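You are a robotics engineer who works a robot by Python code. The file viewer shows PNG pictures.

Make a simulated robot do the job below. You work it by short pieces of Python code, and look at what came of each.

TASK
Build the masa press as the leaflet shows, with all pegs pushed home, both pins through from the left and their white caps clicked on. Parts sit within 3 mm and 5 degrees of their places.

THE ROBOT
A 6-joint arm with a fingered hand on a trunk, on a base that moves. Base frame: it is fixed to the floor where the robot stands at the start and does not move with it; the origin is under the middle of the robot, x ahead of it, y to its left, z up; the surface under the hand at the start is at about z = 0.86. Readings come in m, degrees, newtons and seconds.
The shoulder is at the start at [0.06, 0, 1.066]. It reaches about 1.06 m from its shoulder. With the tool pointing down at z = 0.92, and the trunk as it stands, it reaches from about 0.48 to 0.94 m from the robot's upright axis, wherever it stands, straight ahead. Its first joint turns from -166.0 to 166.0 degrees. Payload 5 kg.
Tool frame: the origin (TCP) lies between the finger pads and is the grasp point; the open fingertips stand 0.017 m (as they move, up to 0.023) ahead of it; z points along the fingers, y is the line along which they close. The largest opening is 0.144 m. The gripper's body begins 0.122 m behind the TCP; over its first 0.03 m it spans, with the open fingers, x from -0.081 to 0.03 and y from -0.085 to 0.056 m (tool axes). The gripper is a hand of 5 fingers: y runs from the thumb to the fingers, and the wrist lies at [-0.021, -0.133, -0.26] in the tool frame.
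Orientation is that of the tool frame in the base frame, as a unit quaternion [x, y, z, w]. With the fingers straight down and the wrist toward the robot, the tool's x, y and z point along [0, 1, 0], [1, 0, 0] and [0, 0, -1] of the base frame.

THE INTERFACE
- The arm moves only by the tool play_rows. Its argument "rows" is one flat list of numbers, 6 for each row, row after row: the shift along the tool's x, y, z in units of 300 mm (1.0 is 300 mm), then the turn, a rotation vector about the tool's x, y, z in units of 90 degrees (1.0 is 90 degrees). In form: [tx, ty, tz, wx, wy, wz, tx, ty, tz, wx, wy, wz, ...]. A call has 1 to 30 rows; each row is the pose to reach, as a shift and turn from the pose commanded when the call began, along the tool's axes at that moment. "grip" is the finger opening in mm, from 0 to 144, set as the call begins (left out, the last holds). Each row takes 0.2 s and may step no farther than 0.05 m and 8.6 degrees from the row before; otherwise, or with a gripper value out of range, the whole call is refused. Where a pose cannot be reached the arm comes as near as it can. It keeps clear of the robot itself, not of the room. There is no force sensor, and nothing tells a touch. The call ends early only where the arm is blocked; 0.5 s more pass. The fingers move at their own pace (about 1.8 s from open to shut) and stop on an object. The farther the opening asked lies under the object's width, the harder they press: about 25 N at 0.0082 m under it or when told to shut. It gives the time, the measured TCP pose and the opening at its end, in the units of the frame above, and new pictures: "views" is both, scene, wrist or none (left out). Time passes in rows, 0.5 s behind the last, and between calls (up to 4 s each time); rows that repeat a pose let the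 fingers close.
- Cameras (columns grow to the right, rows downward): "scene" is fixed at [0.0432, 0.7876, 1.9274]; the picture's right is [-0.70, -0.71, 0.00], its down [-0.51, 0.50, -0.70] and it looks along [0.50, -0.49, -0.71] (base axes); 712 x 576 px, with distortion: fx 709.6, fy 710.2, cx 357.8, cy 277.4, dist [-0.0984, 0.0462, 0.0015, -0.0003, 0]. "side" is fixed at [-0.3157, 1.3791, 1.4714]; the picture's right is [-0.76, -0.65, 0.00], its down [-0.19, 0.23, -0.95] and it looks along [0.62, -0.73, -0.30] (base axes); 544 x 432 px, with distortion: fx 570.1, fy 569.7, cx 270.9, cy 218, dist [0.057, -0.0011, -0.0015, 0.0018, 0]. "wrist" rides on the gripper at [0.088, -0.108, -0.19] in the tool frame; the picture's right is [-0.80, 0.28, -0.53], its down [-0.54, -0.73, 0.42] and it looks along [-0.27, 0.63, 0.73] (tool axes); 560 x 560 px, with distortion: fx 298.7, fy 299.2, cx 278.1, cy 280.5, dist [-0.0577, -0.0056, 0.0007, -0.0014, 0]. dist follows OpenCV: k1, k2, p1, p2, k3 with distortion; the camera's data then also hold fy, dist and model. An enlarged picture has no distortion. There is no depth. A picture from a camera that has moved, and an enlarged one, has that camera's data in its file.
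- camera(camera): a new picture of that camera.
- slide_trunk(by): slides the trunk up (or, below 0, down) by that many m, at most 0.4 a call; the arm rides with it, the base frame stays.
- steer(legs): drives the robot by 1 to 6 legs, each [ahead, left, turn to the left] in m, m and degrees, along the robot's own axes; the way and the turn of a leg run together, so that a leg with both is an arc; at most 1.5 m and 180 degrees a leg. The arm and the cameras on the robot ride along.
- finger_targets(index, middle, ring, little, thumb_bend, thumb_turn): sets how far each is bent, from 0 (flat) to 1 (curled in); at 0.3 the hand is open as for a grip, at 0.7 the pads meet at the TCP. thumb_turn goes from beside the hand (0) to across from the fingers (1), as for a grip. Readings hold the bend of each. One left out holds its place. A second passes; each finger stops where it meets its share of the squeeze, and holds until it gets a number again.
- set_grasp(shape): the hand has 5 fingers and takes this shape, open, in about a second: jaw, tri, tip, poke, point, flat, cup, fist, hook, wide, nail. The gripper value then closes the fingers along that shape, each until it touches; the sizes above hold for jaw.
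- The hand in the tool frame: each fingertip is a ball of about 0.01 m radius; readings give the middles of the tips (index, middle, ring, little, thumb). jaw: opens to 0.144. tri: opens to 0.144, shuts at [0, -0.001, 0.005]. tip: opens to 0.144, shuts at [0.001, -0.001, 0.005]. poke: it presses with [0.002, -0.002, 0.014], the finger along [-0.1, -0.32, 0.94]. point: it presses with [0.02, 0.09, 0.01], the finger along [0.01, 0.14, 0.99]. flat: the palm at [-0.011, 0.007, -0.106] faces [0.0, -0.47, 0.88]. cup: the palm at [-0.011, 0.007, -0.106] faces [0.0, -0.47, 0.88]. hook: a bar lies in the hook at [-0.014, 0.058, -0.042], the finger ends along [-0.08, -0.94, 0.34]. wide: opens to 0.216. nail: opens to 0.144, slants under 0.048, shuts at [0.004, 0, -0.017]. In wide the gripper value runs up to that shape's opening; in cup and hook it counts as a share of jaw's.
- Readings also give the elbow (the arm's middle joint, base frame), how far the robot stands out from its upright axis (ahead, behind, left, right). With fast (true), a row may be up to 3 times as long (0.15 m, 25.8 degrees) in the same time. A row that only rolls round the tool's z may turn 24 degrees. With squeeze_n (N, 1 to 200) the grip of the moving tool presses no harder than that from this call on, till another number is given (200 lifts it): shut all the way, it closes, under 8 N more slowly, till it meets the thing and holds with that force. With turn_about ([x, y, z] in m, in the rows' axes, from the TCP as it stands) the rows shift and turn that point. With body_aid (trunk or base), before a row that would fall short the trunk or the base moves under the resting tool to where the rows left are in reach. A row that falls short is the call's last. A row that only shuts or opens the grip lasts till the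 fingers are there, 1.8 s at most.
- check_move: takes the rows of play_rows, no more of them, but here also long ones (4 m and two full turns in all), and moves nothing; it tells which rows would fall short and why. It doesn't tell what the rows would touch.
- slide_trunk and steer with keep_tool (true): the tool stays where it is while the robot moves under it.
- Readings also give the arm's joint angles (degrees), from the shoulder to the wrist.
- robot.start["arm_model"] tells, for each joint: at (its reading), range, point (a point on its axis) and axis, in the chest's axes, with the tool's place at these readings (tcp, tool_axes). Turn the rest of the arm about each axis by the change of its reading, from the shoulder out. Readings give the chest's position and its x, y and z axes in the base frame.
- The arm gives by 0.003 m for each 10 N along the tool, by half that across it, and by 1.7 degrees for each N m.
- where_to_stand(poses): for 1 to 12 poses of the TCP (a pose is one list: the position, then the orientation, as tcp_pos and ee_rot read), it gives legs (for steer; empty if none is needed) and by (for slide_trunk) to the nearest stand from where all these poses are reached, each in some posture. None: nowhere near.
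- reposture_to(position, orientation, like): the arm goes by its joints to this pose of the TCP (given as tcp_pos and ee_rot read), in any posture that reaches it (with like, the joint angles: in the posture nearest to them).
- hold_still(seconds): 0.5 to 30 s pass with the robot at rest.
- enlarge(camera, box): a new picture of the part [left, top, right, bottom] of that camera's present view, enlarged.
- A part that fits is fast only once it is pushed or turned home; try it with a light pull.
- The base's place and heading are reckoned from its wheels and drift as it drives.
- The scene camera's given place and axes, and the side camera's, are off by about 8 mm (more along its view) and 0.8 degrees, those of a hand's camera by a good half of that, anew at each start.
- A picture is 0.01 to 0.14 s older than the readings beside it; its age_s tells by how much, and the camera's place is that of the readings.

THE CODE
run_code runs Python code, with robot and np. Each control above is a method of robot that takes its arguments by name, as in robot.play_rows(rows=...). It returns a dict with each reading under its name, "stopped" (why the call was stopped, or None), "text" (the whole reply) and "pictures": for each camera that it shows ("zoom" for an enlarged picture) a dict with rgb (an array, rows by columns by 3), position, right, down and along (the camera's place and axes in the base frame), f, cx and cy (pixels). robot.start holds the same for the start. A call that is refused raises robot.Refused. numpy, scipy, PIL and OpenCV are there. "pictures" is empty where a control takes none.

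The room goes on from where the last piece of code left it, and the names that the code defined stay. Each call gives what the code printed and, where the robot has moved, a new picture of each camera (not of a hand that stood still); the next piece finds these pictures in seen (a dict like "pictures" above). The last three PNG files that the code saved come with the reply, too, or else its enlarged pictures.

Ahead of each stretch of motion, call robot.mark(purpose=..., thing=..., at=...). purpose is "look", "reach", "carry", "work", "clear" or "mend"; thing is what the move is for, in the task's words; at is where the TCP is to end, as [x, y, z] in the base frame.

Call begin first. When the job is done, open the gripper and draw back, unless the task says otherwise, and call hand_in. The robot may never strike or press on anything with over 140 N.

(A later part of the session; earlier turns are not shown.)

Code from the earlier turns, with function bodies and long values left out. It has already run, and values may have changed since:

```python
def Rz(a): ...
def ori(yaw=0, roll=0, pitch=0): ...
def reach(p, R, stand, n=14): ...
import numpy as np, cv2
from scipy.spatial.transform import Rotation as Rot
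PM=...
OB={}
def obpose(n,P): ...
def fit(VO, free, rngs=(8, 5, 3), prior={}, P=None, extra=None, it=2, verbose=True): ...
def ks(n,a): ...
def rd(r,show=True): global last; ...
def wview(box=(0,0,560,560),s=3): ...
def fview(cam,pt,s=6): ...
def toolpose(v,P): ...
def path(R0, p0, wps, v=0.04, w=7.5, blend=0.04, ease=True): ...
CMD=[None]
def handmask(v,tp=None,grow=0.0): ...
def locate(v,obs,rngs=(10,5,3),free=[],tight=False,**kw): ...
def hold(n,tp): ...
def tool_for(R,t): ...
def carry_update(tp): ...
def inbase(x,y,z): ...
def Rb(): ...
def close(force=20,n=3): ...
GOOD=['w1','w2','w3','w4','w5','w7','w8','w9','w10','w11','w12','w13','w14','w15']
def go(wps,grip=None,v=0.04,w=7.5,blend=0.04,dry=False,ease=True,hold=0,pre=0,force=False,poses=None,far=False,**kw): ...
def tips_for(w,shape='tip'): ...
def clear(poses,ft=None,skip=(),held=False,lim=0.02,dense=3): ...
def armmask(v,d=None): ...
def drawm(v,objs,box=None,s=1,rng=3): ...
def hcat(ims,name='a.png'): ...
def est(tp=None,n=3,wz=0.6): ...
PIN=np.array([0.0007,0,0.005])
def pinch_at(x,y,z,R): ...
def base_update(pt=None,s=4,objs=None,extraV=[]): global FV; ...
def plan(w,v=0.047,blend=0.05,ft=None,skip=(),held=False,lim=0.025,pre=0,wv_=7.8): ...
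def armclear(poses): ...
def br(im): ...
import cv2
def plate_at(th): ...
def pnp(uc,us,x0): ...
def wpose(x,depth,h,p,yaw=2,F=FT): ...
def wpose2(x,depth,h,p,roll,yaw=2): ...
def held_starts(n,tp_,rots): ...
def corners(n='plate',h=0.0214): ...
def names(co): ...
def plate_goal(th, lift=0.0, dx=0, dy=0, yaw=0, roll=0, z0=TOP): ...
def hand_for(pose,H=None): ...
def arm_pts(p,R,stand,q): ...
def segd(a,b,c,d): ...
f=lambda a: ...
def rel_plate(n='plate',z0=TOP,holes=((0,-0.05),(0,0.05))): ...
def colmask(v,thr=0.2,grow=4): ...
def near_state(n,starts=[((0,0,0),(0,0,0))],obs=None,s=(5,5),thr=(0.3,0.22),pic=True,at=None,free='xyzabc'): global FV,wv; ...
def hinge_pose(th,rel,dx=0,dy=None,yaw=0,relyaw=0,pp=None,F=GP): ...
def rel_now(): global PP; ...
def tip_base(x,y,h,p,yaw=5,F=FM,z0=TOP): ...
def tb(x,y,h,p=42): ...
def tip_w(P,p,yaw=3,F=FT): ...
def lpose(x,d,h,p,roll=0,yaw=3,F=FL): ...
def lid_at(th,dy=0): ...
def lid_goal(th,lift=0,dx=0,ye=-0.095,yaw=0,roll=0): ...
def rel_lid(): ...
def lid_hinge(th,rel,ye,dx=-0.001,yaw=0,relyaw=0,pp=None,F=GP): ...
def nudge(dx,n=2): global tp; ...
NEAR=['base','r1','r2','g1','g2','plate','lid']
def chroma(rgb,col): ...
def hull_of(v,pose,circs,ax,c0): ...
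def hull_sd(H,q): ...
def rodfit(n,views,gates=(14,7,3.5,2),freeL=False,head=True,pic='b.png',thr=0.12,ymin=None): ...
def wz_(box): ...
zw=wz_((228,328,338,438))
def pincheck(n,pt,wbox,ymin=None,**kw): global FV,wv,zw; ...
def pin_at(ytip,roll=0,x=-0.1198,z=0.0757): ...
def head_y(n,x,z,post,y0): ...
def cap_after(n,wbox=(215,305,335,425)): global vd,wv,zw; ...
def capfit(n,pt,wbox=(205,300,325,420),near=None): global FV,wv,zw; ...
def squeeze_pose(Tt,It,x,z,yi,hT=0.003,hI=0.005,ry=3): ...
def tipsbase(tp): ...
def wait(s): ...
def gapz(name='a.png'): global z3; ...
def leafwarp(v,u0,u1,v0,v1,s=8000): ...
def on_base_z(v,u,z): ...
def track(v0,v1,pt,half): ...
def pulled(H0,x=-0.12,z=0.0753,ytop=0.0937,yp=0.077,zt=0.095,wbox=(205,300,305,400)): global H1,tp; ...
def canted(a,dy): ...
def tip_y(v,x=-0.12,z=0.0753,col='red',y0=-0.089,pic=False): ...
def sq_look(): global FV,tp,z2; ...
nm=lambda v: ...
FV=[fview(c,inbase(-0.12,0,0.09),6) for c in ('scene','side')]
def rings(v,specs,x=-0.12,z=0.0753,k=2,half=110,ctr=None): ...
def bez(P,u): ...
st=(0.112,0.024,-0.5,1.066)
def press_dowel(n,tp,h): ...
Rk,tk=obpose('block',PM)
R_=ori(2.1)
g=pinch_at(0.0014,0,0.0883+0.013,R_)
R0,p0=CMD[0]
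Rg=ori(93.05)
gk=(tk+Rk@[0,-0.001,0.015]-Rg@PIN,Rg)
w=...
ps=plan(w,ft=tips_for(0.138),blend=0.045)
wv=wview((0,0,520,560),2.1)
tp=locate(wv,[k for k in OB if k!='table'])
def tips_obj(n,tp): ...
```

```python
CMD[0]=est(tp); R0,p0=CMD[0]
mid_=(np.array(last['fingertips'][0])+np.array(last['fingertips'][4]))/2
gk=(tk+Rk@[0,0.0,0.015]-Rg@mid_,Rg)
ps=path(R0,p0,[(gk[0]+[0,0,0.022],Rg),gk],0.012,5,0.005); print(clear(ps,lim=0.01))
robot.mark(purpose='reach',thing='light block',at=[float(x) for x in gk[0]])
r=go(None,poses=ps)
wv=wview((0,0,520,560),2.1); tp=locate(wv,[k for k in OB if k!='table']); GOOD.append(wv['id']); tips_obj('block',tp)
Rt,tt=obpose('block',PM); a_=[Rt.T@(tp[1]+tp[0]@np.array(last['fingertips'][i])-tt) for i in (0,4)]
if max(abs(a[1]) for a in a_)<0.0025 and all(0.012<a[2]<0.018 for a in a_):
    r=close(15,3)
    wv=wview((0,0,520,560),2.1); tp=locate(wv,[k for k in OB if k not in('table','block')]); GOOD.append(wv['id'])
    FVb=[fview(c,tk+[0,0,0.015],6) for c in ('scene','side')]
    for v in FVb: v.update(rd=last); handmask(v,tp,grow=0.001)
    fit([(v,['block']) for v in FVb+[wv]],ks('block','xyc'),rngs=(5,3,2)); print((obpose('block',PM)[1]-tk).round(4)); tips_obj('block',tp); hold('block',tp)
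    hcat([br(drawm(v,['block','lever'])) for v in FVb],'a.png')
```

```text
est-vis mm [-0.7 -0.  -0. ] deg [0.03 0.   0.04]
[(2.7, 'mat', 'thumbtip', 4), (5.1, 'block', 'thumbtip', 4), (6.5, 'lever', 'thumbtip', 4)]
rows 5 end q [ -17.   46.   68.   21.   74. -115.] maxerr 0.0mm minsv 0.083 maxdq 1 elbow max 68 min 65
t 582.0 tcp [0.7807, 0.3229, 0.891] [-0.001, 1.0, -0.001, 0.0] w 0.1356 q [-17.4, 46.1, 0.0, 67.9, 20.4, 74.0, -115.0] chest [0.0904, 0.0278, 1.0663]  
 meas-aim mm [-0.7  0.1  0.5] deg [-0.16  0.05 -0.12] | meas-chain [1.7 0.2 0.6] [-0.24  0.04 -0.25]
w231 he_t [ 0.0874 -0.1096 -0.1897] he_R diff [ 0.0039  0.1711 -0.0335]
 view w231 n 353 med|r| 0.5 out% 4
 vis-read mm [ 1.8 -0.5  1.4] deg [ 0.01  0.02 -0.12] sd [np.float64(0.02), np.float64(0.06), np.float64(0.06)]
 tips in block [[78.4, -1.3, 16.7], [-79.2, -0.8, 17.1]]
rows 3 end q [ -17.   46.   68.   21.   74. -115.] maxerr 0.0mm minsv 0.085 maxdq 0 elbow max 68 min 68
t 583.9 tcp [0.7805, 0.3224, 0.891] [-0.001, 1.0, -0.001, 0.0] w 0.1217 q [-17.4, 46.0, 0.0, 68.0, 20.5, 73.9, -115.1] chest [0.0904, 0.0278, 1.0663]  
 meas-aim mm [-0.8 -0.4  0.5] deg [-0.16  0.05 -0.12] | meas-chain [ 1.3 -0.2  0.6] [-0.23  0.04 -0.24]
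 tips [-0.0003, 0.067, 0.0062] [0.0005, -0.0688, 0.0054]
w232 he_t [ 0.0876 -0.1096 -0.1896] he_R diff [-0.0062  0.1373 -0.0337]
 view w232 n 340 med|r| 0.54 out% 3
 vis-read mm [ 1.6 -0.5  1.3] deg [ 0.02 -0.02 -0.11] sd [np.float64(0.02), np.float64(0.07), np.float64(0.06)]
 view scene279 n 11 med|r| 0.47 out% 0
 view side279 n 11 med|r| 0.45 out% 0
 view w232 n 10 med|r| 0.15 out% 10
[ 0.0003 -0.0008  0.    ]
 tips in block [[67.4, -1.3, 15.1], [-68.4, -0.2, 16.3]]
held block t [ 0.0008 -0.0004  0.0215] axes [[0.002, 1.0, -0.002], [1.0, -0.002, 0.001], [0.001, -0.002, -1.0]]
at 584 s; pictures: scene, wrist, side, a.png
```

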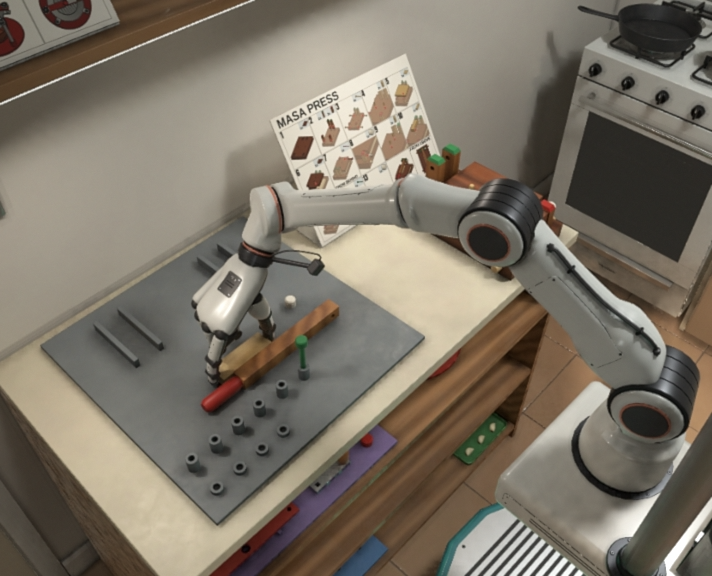

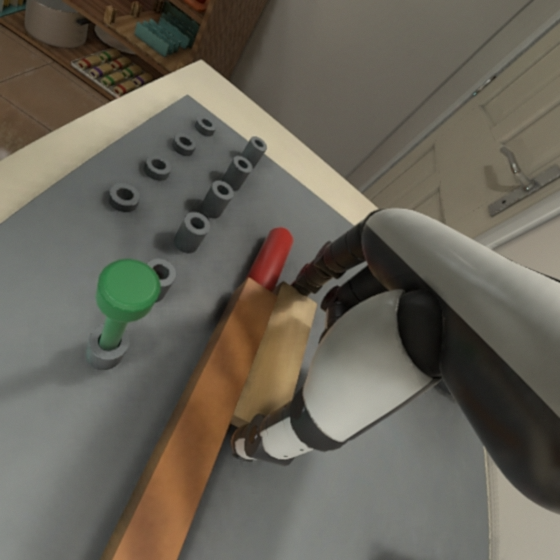

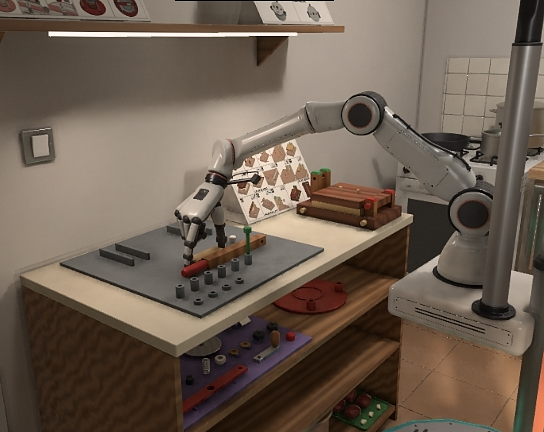

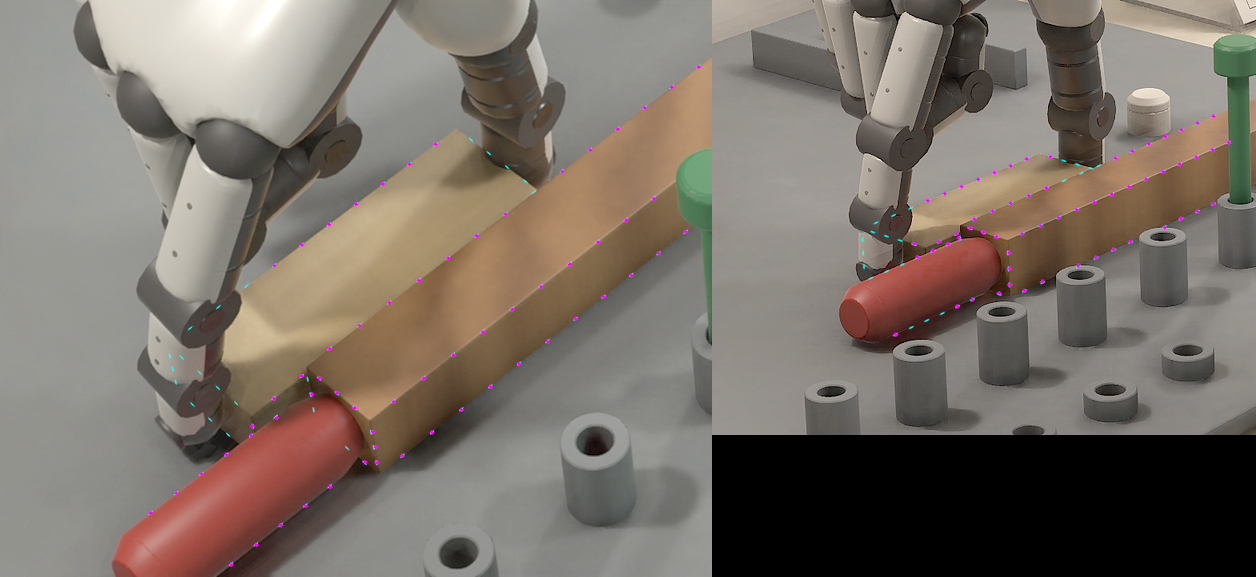

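```python
CMD[0]=est(tp); R0,p0=CMD[0]
ps=[(p0+[dx,0,dz],R0) for dx,dz in ((0.0015,0.004),(0.003,0.012),(0.004,0.024),(0.004,0.036),(0.004,0.042))]
B=Rb(); Rl,tl=obpose('lid',PM); TK=tl+Rl@[0,0,PM['ldH']]
robot.mark(purpose='carry',thing='light block',at=[float(x) for x in tool_for(Rl,TK)[0]])
r=go(None,poses=ps); print(r['fingertips'][0],r['fingertips'][4])
def blockfit(n='block',near=None,free='xyzabc',s=6,rngs=(6,4,3,2),grow=-0.001,c=[0,0,0.012],sg=(0.002,0.05),wbox=None):
    global wv,FV,zw
    wv=wview((0,0,520,560),2.1); carry_update(toolpose(wv,PM)); obs=[k for k in (near or OB) if k not in('table',n)]; tp=locate(wv,obs); GOOD.append(wv['id']); carry_update(tp); R0,t0=obpose(n,PM)
    FV=[fview(cam,t0+R0@c,s) for cam in ('scene','side')]
    for v in FV: v.update(rd=last); handmask(v,tp,grow=grow); armmask(v)
    handmask(wv,grow=grow); VV=[wv]+FV
    if wbox: zw=wz_(wbox); zw.update(col=False); VV.append(zw)
    F=ks(n,free); sd=fit([(v,[n]) for v in VV],F,rngs=rngs,prior={k:(PM[k],sg[0] if k[-1] in 'xyz' else sg[1]) for k in F}); R,t=obpose(n,PM)
    print(' moved in hand mm',(R0.T@(t-t0)*1000).round(1),'deg',np.degrees(Rot.from_matrix(R0.T@R).as_rotvec()).round(2),'sd',[round(float(sd[k]*(1000 if k[-1] in 'xyz' else 57.3)),2) for k in F]); tips_obj(n,tp); hold(n,tp)
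    hcat([br(drawm(v,[n])) for v in FV],'a.png'); return tp
tp=blockfit()
```

```text
est-vis mm [-0.3  0.4 -0.6] deg [0.05 0.   0.09]
rows 5 end q [ -17.   45.   64.   17.   79. -113.] maxerr 0.0mm minsv 0.082 maxdq 1 elbow max 67 min 64
t 585.3 tcp [0.7825, 0.3231, 0.9337] [-0.001, 1.0, 0.0, 0.0] w 0.1217 q [-17.3, 44.3, 0.0, 64.6, 17.3, 78.7, -113.3] chest [0.0904, 0.0278, 1.0662]  
 meas-aim mm [-3.3  0.9  0. ] deg [0.04 0.03 0.03] | meas-chain [-0.7  0.5  1.4] [-0.12  0.04 -0.24]
[-0.0003, 0.067, 0.0062] [0.0005, -0.0688, 0.0054]
w233 he_t [ 0.086  -0.109  -0.1883] he_R diff [ 0.0533  0.1315 -0.109 ]
 view w233 n 351 med|r| 0.47 out% 1
 vis-read mm [ 3.9 -1.   1.2] deg [-0.05 -0.09 -0.14] sd [np.float64(0.02), np.float64(0.05), np.float64(0.06)]
 view w233 n 34 med|r| 0.23 out% 0
 view scene280 n 36 med|r| 0.77 out% 0
 view side280 n 34 med|r| 0.45 out% 0
 moved in hand mm [-0.1 -0.   0.3] deg [-0.41 -0.23  0.06] sd [0.07, 0.08, 0.08, 0.11, 0.16, 0.07]
 tips in block [[67.5, -1.4, 14.5], [-68.3, -0.2, 16.2]]
held block t [ 0.0008 -0.0004  0.0212] axes [[0.003, 1.0, -0.006], [1.0, -0.003, 0.008], [0.008, -0.006, -1.0]]
at 585 s; pictures: scene, wrist, side, a.png
```

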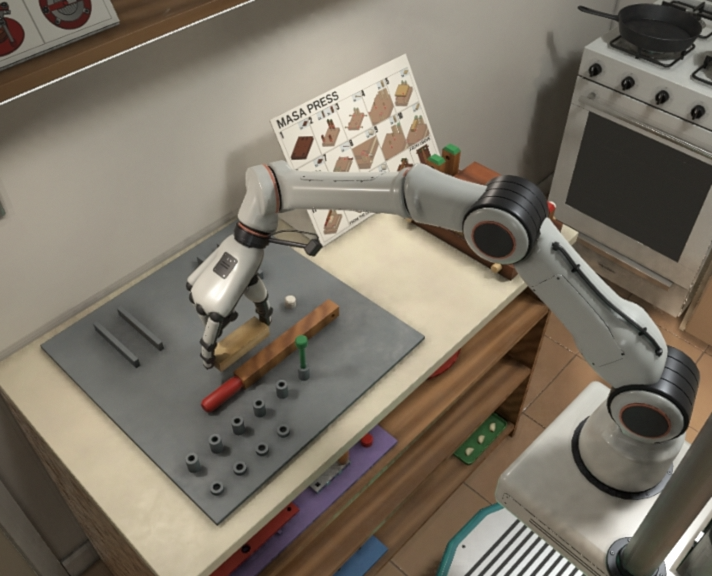

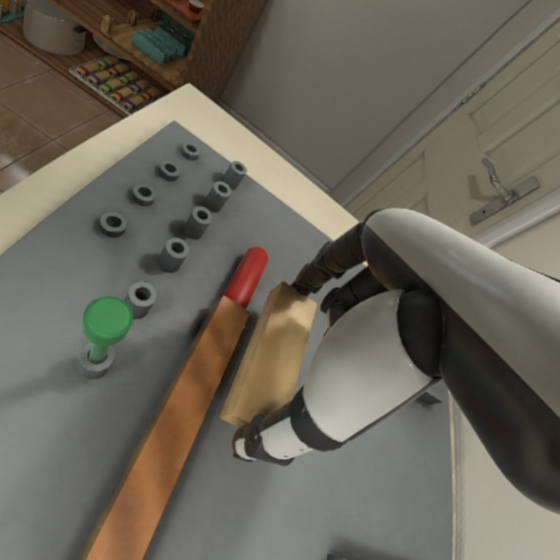

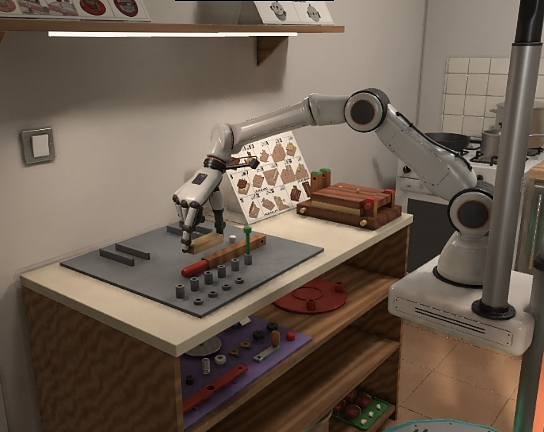

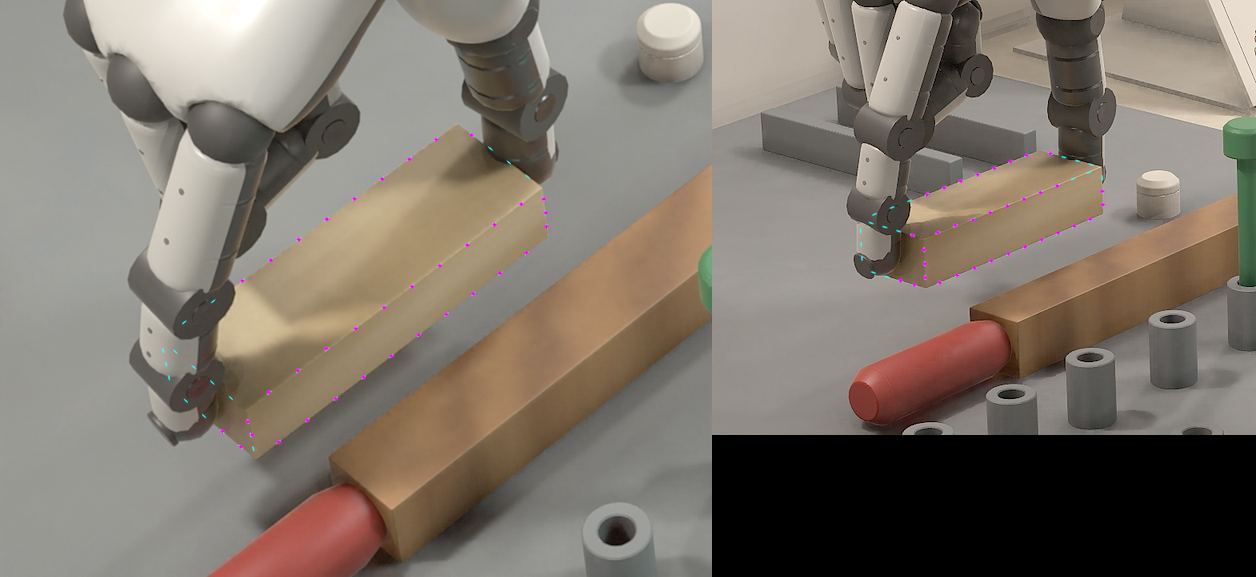

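```python
CMD[0]=est(tp); R0,p0=CMD[0]
gl=tool_for(Rl,TK+[0,0,0.023])
w=[(p0+[-0.005,-0.01,0.07],ori(90)),(np.array([0.73,0.06,1.055]),ori(46,0,-9)),(gl[0]+[-0.02,0.05,0.06],ori(6,0,-2)),(gl[0]+[0,0,0.025],gl[1]),gl]
ps=plan(w,v=0.042,held=True,blend=0.04,wv_=6.5); print(armclear(ps))
```

```text
est-vis mm [-0.5  0.1 -0.6] deg [0.   0.04 0.06]
n 20 maxstep 41.0 6.2 | rows 20 end q [ 38.  20.  95.  23.  50. -76.] maxerr 0.0mm minsv 0.082 maxdq 6 elbow max 99 min 64
  [(18.9, 'd3', 'PART', 19), (18.9, 'd4', 'PART', 19), (23.0, 'lid', 'PART', 19)]
{}
at 585 s; pictures: none, as the robot has not moved
```

```python
r=go(None,poses=ps); print(r['fingertips'][0],r['fingertips'][4])
base_update()
NEAR2=NEAR+['d3','d4']
tp=blockfit(near=NEAR2+['leaf','mat'])
def rel_to(n,m='lid',off=None):
    R,t=obpose(n,PM); Rl,tl=obpose(m,PM); print(' ',n,'in',m,((Rl.T@(t-tl)-(off if off is not None else [0,0,PM['ldH']]))*1000).round(1),'deg',np.degrees(Rot.from_matrix(Rl.T@R).as_rotvec()).round(2))
rel_to('block')
hcat([br(drawm(v,['block','d3','d4','lid'])) for v in FV],'a.png')
```

```text
rows 20 end q [ 38.  20.  95.  23.  50. -76.] maxerr 0.0mm minsv 0.082 maxdq 6 elbow max 99 min 64
t 590.4 tcp [0.6865, -0.317, 0.9883] [0.711, 0.703, 0.002, -0.006] w 0.1217 q [38.5, 19.5, 0.0, 95.2, 23.6, 49.3, -76.4] chest [0.0891, 0.0273, 1.0663]  
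 meas-aim mm [-3.3  1.1 -4.3] deg [0.1  0.04 0.33] | meas-chain [-0.6  0.6 -2.2] [ 0.1   0.19 -0.  ]
[-0.0003, 0.067, 0.0062] [0.0005, -0.0688, 0.0054]
 view scene281 n 363 med|r| 0.46 out% 2
 view side281 n 360 med|r| 0.4 out% 4
 base moved mm [0. 0.] deg 0.01 now [ 0.7279 -0.29    0.8547] 2.15
w234 he_t [ 0.0878 -0.1078 -0.1903] he_R diff [-0.0927  0.2156  0.0915]
 view w234 n 265 med|r| 0.66 out% 2
 vis-read mm [ 0.5 -1.   1.1] deg [ 0.1  -0.12 -0.12] sd [np.float64(0.03), np.float64(0.03), np.float64(0.07)]
 view w234 n 34 med|r| 0.22 out% 0
 view scene281 n 36 med|r| 0.68 out% 0
 view side281 n 37 med|r| 0.65 out% 0
 moved in hand mm [-0.2 -0.1  0.7] deg [-0.24  0.46  0.05] sd [0.11, 0.08, 0.08, 0.15, 0.1, 0.08]
 tips in block [[67.6, -1.5, 14.4], [-68.2, -0.1, 14.9]]
held block t [ 0.0007 -0.0006  0.0205] axes [[0.004, 1.0, 0.002], [1.0, -0.004, 0.012], [0.012, 0.002, -1.0]]
  block in lid [-3.1  0.2 20.5] deg [-0.04  0.37  0.26]
at 590 s; pictures: scene, wrist, side, a.png
```

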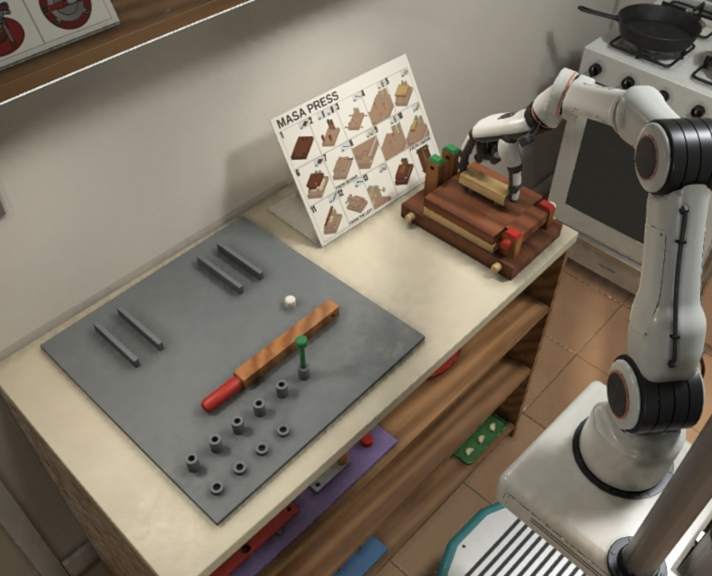

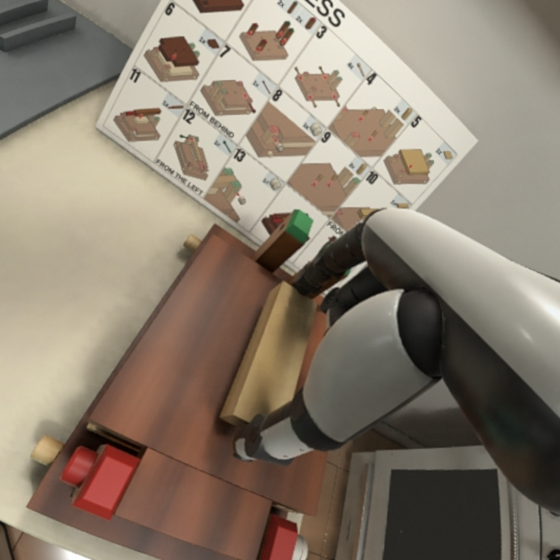

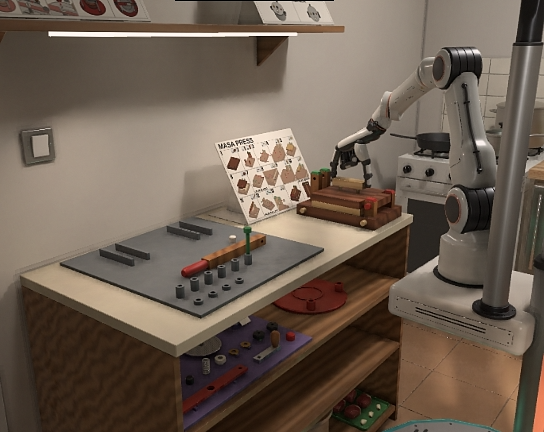

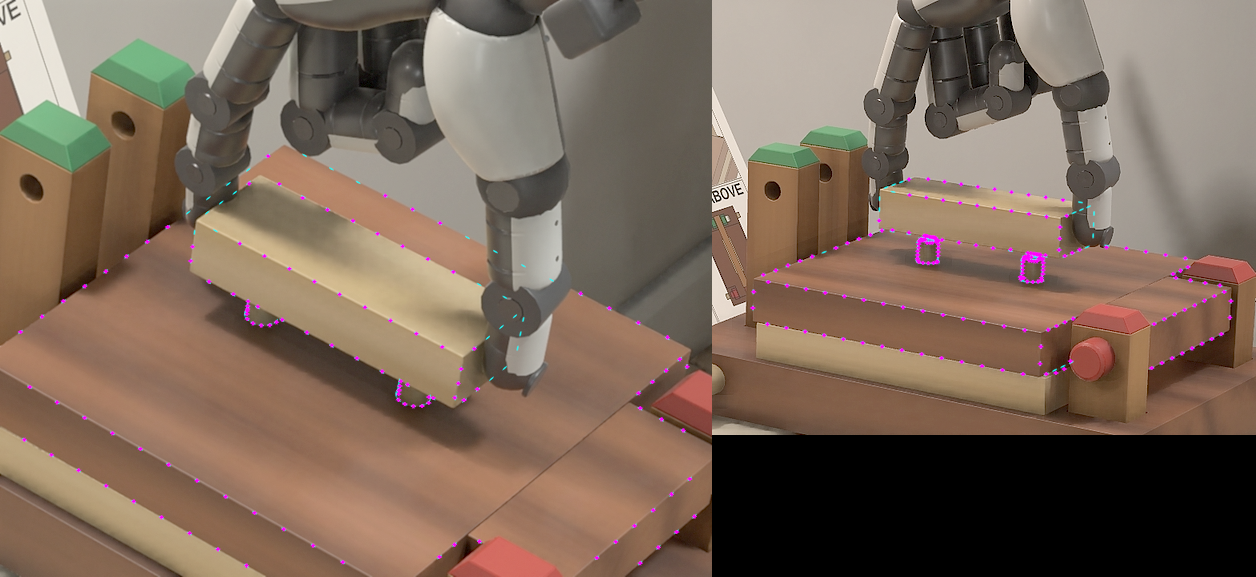

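```python
fit([(v,['lid']) for v in FV+[wv]],ks('lid','xyc'),rngs=(4,3,2)); rel_lid()
fit([(v,['d3','d4']) for v in FV],ks('d3','xy')+ks('d4','xy'),rngs=(3,2)); 
Rl,tl=obpose('lid',PM); print([(Rl.T@(obpose(n,PM)[1]-tl)*1000).round(1) for n in ('d3','d4')]); TK=tl+Rl@[0,0,PM['ldH']]
rel_to('block')
CMD[0]=est(tp); R0,p0=CMD[0]; gl=tool_for(Rl,TK+[0,0,0.0165])
ps=path(R0,p0,[gl],0.003,3,0.0,ease=False); r=go(None,poses=ps)
tp=blockfit(near=NEAR2+['leaf','mat']); rel_to('block')
```

```text
view scene281 n 74 med|r| 0.29 out% 1
 view side281 n 92 med|r| 0.39 out% 0
 view w234 n 55 med|r| 1.17 out% 0
yaw -0.15 roll -0.02 tilt 0.06 | FF [-93.8 -95.2  -0. ] BF [ 96.2 -95.8   0. ] FN [-93.3  94.8   0.2] BN [96.7 94.2  0.2] holes [array([-119. ,  -52.2,    0. ]), array([-118.7,   51.8,    0.1])]
 tab hole R [-119.   -52.2   12.8] L [-118.7   51.8   12.9] | tab right top [-118.7  -52.2   25.4] left bottom [-118.4   51.8    0.1] centre [ 1.4 -0.5  0.1]
 view scene281 n 5 med|r| 0.1 out% 0
 view side281 n 79 med|r| 0.82 out% 8
[array([-35.7,   0.5,  38.6]), array([34.8,  0.2, 38.6])]
  block in lid [-3.1  0.4 20.5] deg [-0.04  0.37  0.28]
 est-vis mm [0.  0.1 0.3] deg [-0.05 -0.02  0.03]
rows 2 end q [ 39.  20.  95.  25.  48. -77.] maxerr 0.0mm minsv 0.092 maxdq 1 elbow max 95 min 95
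t 591.1 tcp [0.6896, -0.3172, 0.9853] [0.714, 0.7, 0.007, -0.002] w 0.1217 q [38.5, 19.8, 0.0, 95.5, 25.0, 48.1, -76.7] chest [0.089, 0.0273, 1.0664]  
 meas-aim mm [-0.3  1.3 -0.1] deg [-0.05 -0.23 -0.09] | meas-chain [-0.3  0.9 -0.9] [ 0.1  -0.16 -0.2 ]
w235 he_t [ 0.0867 -0.1078 -0.189 ] he_R diff [0.1147 0.0595 0.0479]
 view w235 n 260 med|r| 0.74 out% 4
 vis-read mm [ 0.5 -2.3  1.1] deg [-0.01 -0.02 -0.14] sd [np.float64(0.03), np.float64(0.03), np.float64(0.07)]
 view w235 n 34 med|r| 0.17 out% 0
 view scene282 n 36 med|r| 0.6 out% 0
 view side282 n 37 med|r| 0.67 out% 0
 moved in hand mm [-0.  -0.  -0.1] deg [0.11 0.   0.04] sd [0.1, 0.08, 0.08, 0.16, 0.1, 0.08]
 tips in block [[67.6, -1.5, 14.5], [-68.1, -0.0, 15.1]]
held block t [ 0.0007 -0.0007  0.0206] axes [[0.005, 1.0, 0.002], [1.0, -0.005, 0.01], [0.01, 0.002, -1.0]]
  block in lid [ 0.2 -1.  17.4] deg [ 0.05 -0.25 -0.2 ]
at 591 s; pictures: scene, wrist, side, a.png
```

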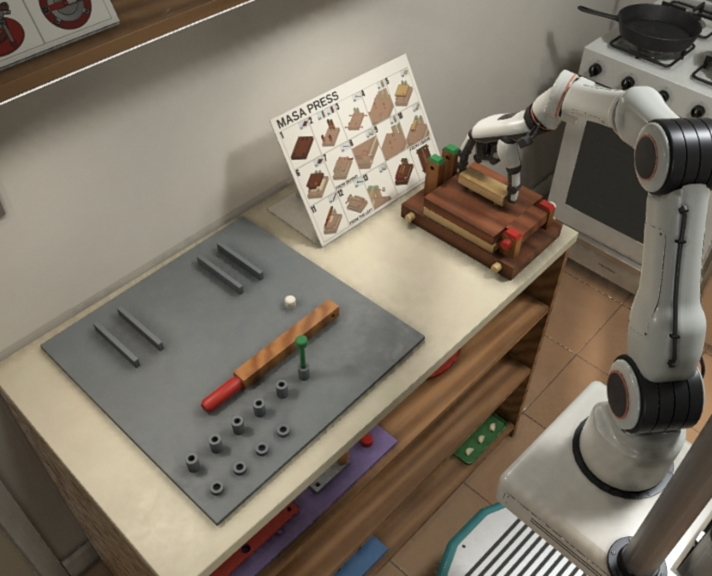

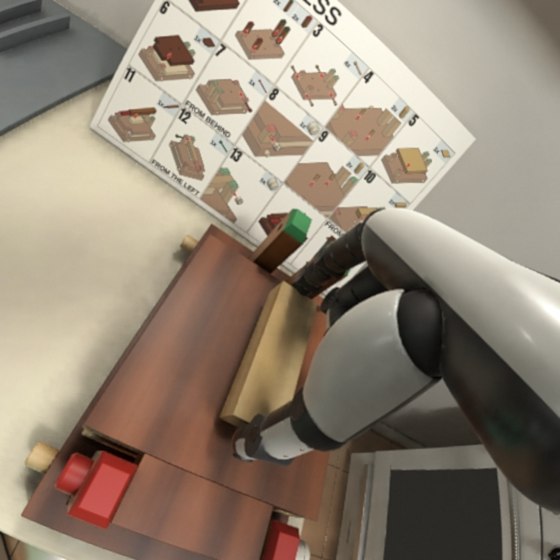

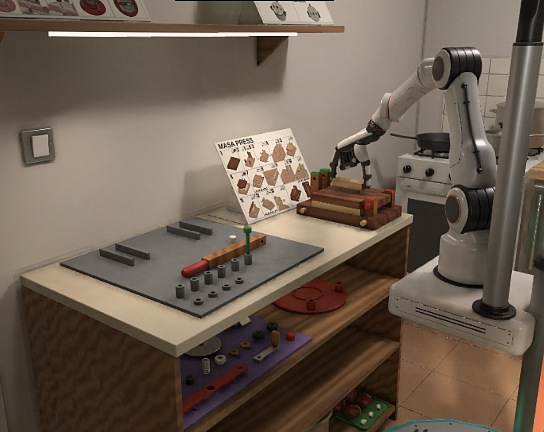

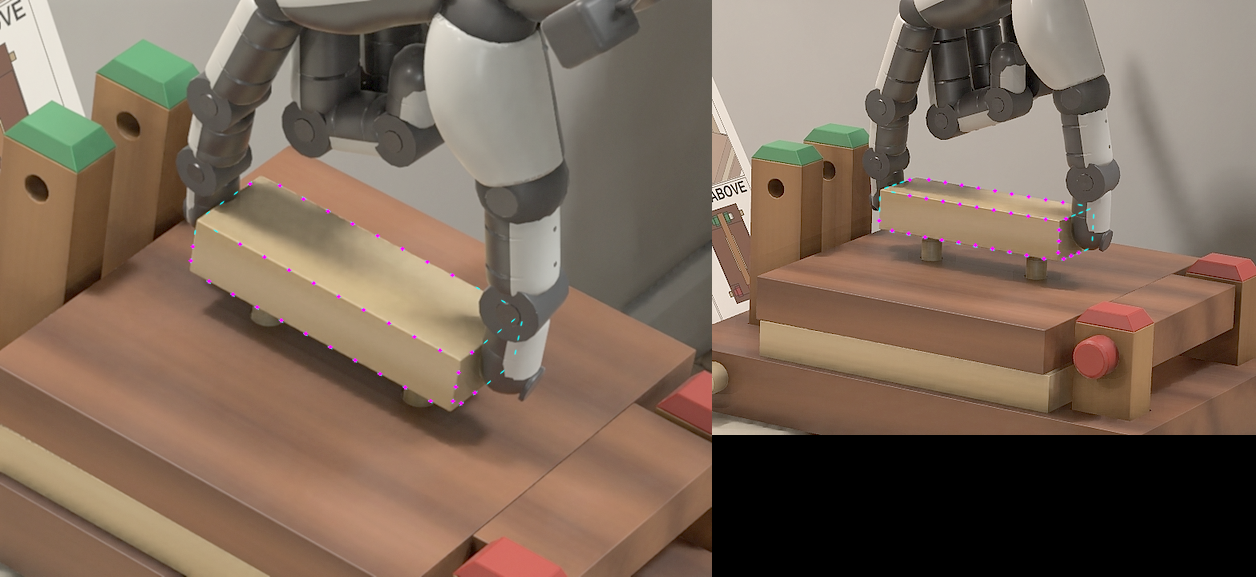

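```python
R0,p0=CMD[0]; R1=Rz(0.15)@R0
ps=[(p0+B@[-0.0005,0.0012,-z],R1) for z in (0.0015,0.0035,0.0058,0.0082,0.0105)]
robot.mark(purpose='work',thing='light block: set it on its dowels',at=[float(x) for x in tool_for(Rl,TK)[0]])
r=go(None,poses=ps); print(r['fingertips'][0],r['fingertips'][4])
tp=blockfit(near=NEAR+['leaf','mat']); rel_to('block')
```

```text
rows 5 end q [ 39.  21.  96.  26.  47. -78.] maxerr 0.0mm minsv 0.091 maxdq 0 elbow max 96 min 95
t 592.4 tcp [0.6896, -0.3174, 0.9752] [0.711, 0.703, 0.007, -0.003] w 0.1217 q [38.5, 20.5, 0.0, 95.9, 26.1, 47.5, -77.9] chest [0.0891, 0.0273, 1.0663]  
 meas-aim mm [ 0.2 -0.1  0.3] deg [ 0.03 -0.15  0.25] | meas-chain [ 0.  -0.5  0. ] [ 0.18 -0.08  0.12]
[-0.0003, 0.067, 0.0062] [0.0005, -0.0688, 0.0054]
w236 he_t [ 0.0874 -0.1073 -0.1903] he_R diff [ 0.1052  0.1236 -0.0106]
 view w236 n 254 med|r| 0.73 out% 5
 vis-read mm [ 1.1 -0.8  1.8] deg [ 0.   -0.02 -0.13] sd [np.float64(0.03), np.float64(0.03), np.float64(0.07)]
 view w236 n 34 med|r| 0.06 out% 0
 view scene283 n 36 med|r| 0.58 out% 0
 view side283 n 36 med|r| 0.8 out% 0
 moved in hand mm [ 0.  -0.1 -0. ] deg [-0.07 -0.05  0.  ] sd [0.1, 0.08, 0.08, 0.16, 0.1, 0.08]
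 tips in block [[67.6, -1.4, 14.5], [-68.2, 0.0, 15.2]]
held block t [ 0.0006 -0.0006  0.0206] axes [[0.005, 1.0, 0.001], [1.0, -0.005, 0.011], [0.011, 0.001, -1.0]]
  block in lid [0.9 0.2 8. ] deg [ 0.07 -0.22  0.3 ]
at 592 s; pictures: scene, wrist, side, a.png
```

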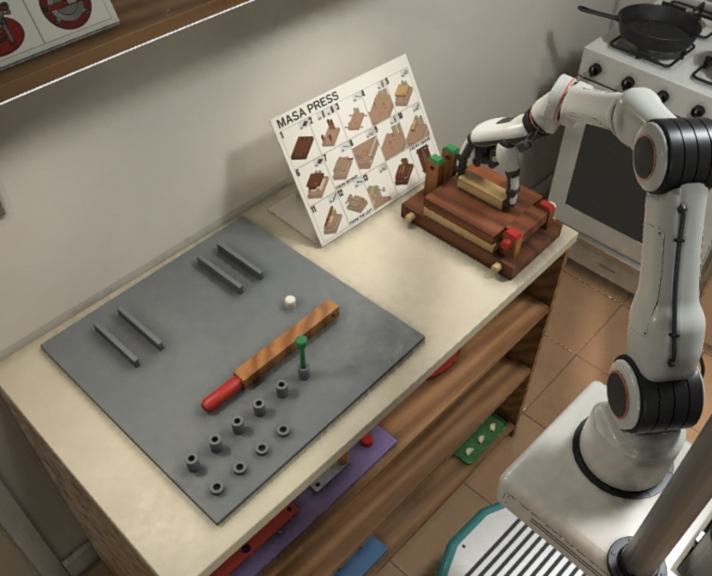

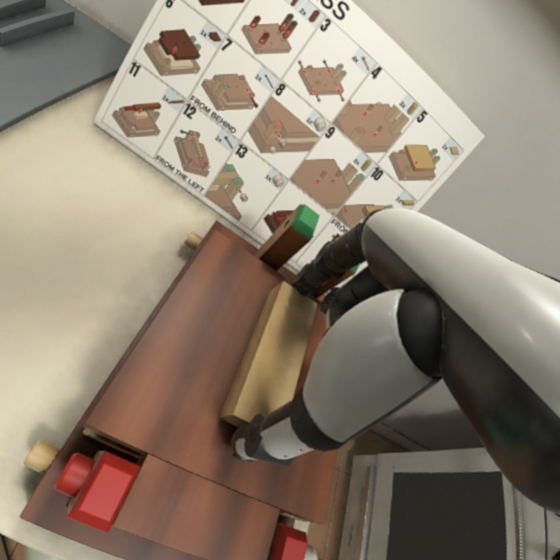

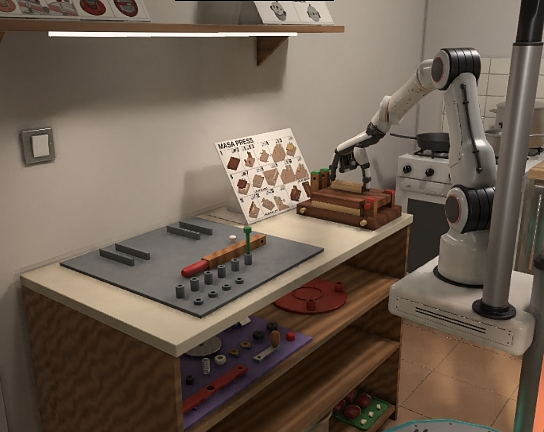

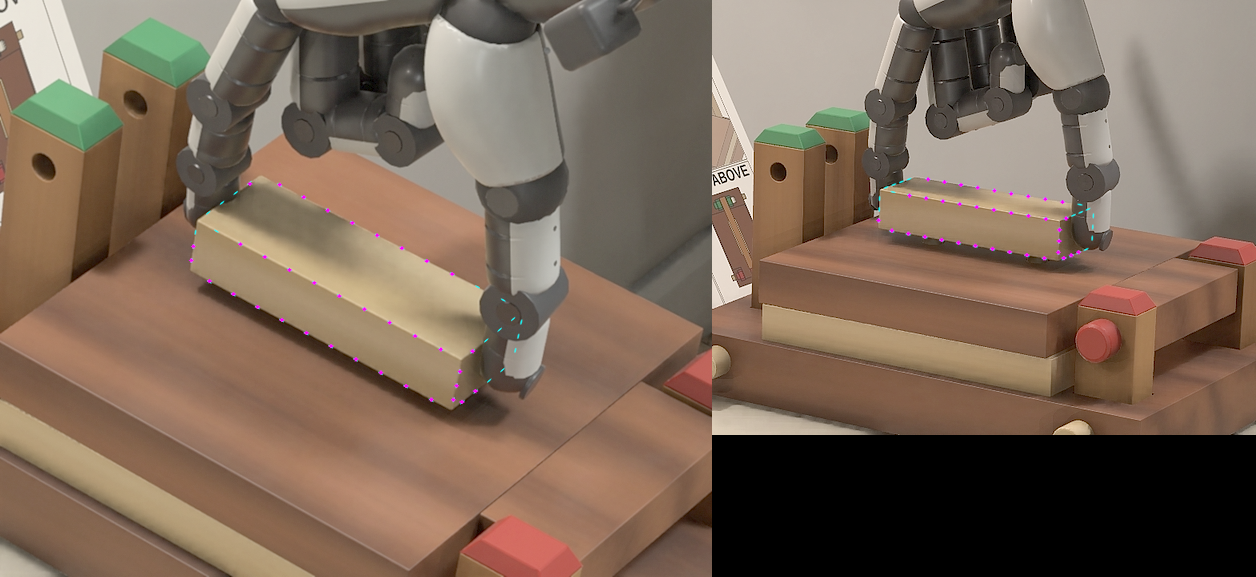

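```python
R0,p0=CMD[0]
ps=[(p0+B@[-0.0007,0,-z],R0) for z in (0.003,0.006,0.008,0.0097)]
r=go(None,poses=ps); print(r['fingertips'][0],r['fingertips'][4])
tp=blockfit(near=NEAR+['leaf','mat']); rel_to('block'); GOOD.remove(wv['id'])
```

```text
rows 4 end q [ 39.  21.  97.  27.  46. -79.] maxerr 0.0mm minsv 0.089 maxdq 1 elbow max 97 min 96
t 593.4 tcp [0.6882, -0.3164, 0.9682] [0.711, 0.703, 0.005, -0.003] w 0.1217 q [38.5, 20.9, 0.0, 96.5, 26.9, 46.6, -78.5] chest [0.0889, 0.0274, 1.0665]  
 meas-aim mm [-0.5  0.8  3. ] deg [-0.14  0.    0.25] | meas-chain [-0.9  0.5  2.3] [0.01 0.08 0.1 ]
[-0.0003, 0.067, 0.0062] [0.0005, -0.0688, 0.0054]
w237 he_t [ 0.0862 -0.1071 -0.1901] he_R diff [0.0515 0.1888 0.0122]
 view w237 n 252 med|r| 0.83 out% 3
 vis-read mm [ 1.5 -1.9  1. ] deg [ 0.16 -0.08 -0.18] sd [np.float64(0.03), np.float64(0.03), np.float64(0.07)]
 view w237 n 32 med|r| 0.18 out% 0
 view scene284 n 36 med|r| 0.47 out% 0
 view side284 n 37 med|r| 0.2 out% 0
 moved in hand mm [-0.  -0.3  0. ] deg [-0.62  0.21  0.04] sd [0.11, 0.1, 0.08, 0.16, 0.1, 0.09]
 tips in block [[67.6, -1.3, 14.7], [-68.2, 0.2, 14.9]]
held block t [ 0.0004 -0.0007  0.0206] axes [[0.005, 1.0, 0.005], [1.0, -0.005, 0.022], [0.022, 0.005, -1.0]]
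  block in lid [-0.3 -0.3  0.3] deg [-0.56  0.09  0.29]
at 593 s; pictures: scene, wrist, side, a.png
```

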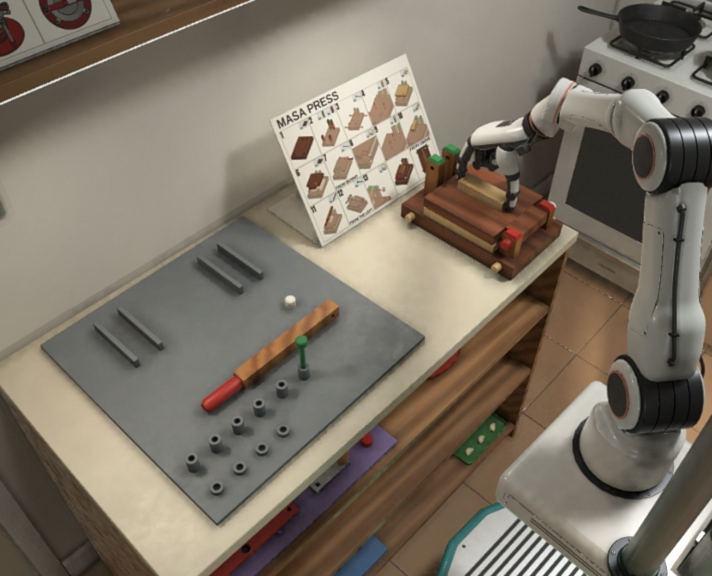

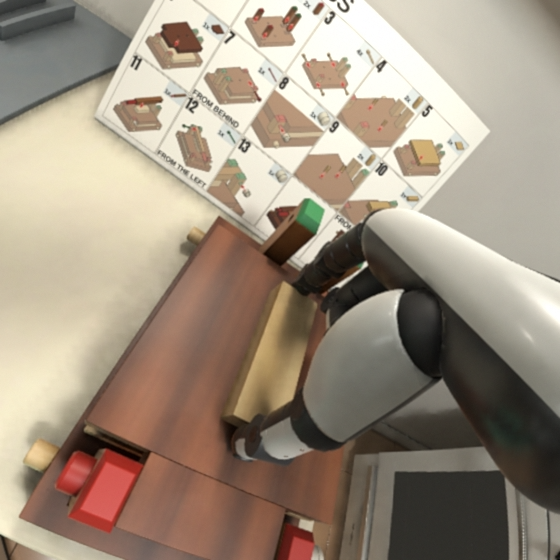

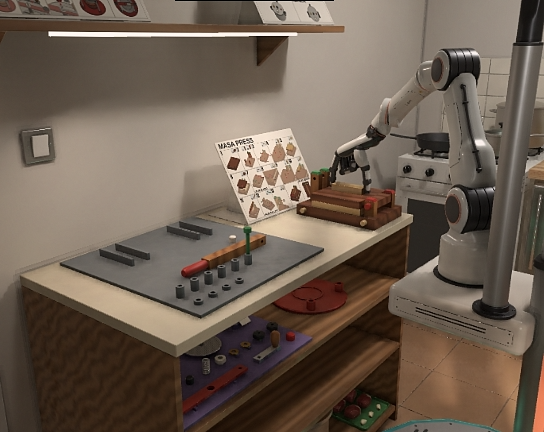

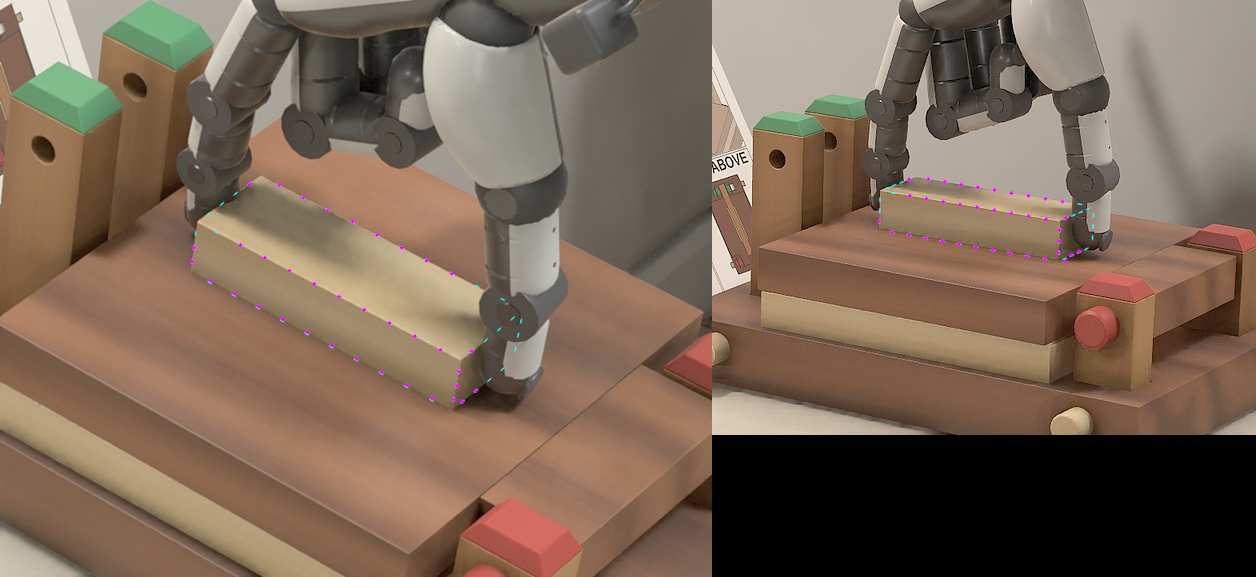

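```python
Rv,tv=obpose('lever',PM); gx_=-0.1355
pk=tv+Rv@[gx_,0,0.016]; pl_=inbase(0.1202+gx_,0,0.1129+0.016); print(pk,pl_)
for stand in (st,(0.128,-0.134,0,1.066),(0.13,-0.25,0,1.066)):
    print(stand)
    for ro in (0,-12,12,-25):
        print('  roll',ro,'pick',reach(pk,ori(2.66,ro),stand),'\n       place',reach(pl_,ori(92.15,ro),stand))
    print('  alt pick',reach(pk,ori(-177.3),stand),'place',reach(pl_,ori(-87.85),stand))
print([ (j['range'],j['at']) for j in robot.start['arm_model']['joints']] if 'joints' in robot.start['arm_model'] else robot.start['arm_model'].keys())
```

```text
[0.7569 0.2935 0.8809] [ 0.7126 -0.2906  0.9836]
(0.112, 0.024, -0.5, 1.066)
  roll 0 pick (array([-29.,  23., 107., -51.,  25.,  57.]), np.float64(0.0), np.float64(0.049), np.float64(0.049)) 
       place (array([  38.,   54.,   41.,  -24.,  139., -172.]), np.float64(0.043), np.float64(0.042), np.float64(0.042))
  roll -12 pick (array([-34.,  27., 102., -63.,  40.,  57.]), np.float64(0.0), np.float64(0.075), np.float64(0.071)) 
       place (array([  41.,   44.,   59.,   -7.,  119., -172.]), np.float64(0.0399), np.float64(0.072), np.float64(0.072))
  roll 12 pick (array([-23.,  21., 111., -21.,  10.,  38.]), np.float64(0.0), np.float64(0.023), np.float64(0.023)) 
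       place (array([  36.,   68.,   14.,  -71.,  164., -172.]), np.float64(0.2147), np.float64(0.002), np.float64(0.002))
  roll -25 pick (array([-39.,  32.,  95., -72.,  56.,  51.]), np.float64(0.0), np.float64(0.094), np.float64(0.078)) 
       place (array([  44.,   36.,   73.,    8.,  106., -172.]), np.float64(0.0797), np.float64(0.092), np.float64(0.083))
  alt pick (array([ -45.,  118.,    2., -150.,  164., -172.]), np.float64(0.635), np.float64(0.015), np.float64(0.003)) place (array([ 19.,  20.,  95., -60.,  67.,  71.]), np.float64(0.0), np.float64(0.105), np.float64(0.081))
(0.128, -0.134, 0, 1.066)
  roll 0 pick (array([-42.,  34.,  90., -54.,  39.,  62.]), np.float64(0.0), np.float64(0.074), np.float64(0.071)) 
       place (array([  28.,   32.,   77.,   -4.,  111., -161.]), np.float64(0.0), np.float64(0.095), np.float64(0.087))
  roll -12 pick (array([-46.,  40.,  81., -61.,  56.,  53.]), np.float64(0.0), np.float64(0.088), np.float64(0.078)) 
       place (array([  30.,   25.,   89.,    7.,   98., -167.]), np.float64(0.0), np.float64(0.108), np.float64(0.085))
  roll 12 pick (array([-38.,  30.,  98., -46.,  23.,  68.]), np.float64(0.0), np.float64(0.045), np.float64(0.045)) 
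       place (array([  25.,   42.,   64.,  -17.,  127., -160.]), np.float64(0.0), np.float64(0.075), np.float64(0.075))
  roll -25 pick (array([-50.,  47.,  70., -70.,  73.,  43.]), np.float64(0.0), np.float64(0.084), np.float64(0.08)) 
       place (array([  34.,   18.,  100.,   20.,   88., -172.]), np.float64(0.0329), np.float64(0.118), np.float64(0.082))
  alt pick (array([ -63.,  118.,    2., -149.,  164., -172.]), np.float64(0.6477), np.float64(0.016), np.float64(0.003)) place (array([  3.,  13., 105., -63.,  77.,  83.]), np.float64(0.0), np.float64(0.115), np.float64(0.082))
(0.13, -0.25, 0, 1.066)
  roll 0 pick (array([-50.,  47.,  68., -52.,  53.,  56.]), np.float64(0.0), np.float64(0.077), np.float64(0.077)) 
       place (array([  17.,   25.,   89.,    4.,   99., -150.]), np.float64(0.0), np.float64(0.11), np.float64(0.087))
  roll -12 pick (array([-53.,  56.,  53., -60.,  71.,  44.]), np.float64(0.0), np.float64(0.064), np.float64(0.064)) 
       place (array([  19.,   17.,  100.,   15.,   87., -157.]), np.float64(0.0), np.float64(0.119), np.float64(0.084))
  roll 12 pick (array([-47.,  41.,  79., -46.,  34.,  67.]), np.float64(0.0), np.float64(0.065), np.float64(0.064)) 
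       place (array([  16.,   34.,   77.,   -6.,  114., -146.]), np.float64(0.0), np.float64(0.096), np.float64(0.089))
  roll -25 pick (array([-56.,  73.,  24., -73.,  96.,  22.]), np.float64(0.0), np.float64(0.021), np.float64(0.021)) 
       place (array([  22.,   10.,  111.,   28.,   76., -169.]), np.float64(0.0), np.float64(0.124), np.float64(0.08))
  alt pick (array([ -39.,   73.,   21.,  -18.,  130., -169.]), np.float64(0.145), np.float64(0.003), np.float64(0.003)) place (array([-11.,  14., 104., -64.,  87.,  88.]), np.float64(0.0), np.float64(0.115), np.float64(0.083))
dict_keys(['at', 'range', 'point', 'axis', 'slides', 'tcp', 'tool_axes'])
at 593 s; pictures: none, as the robot has not moved
```

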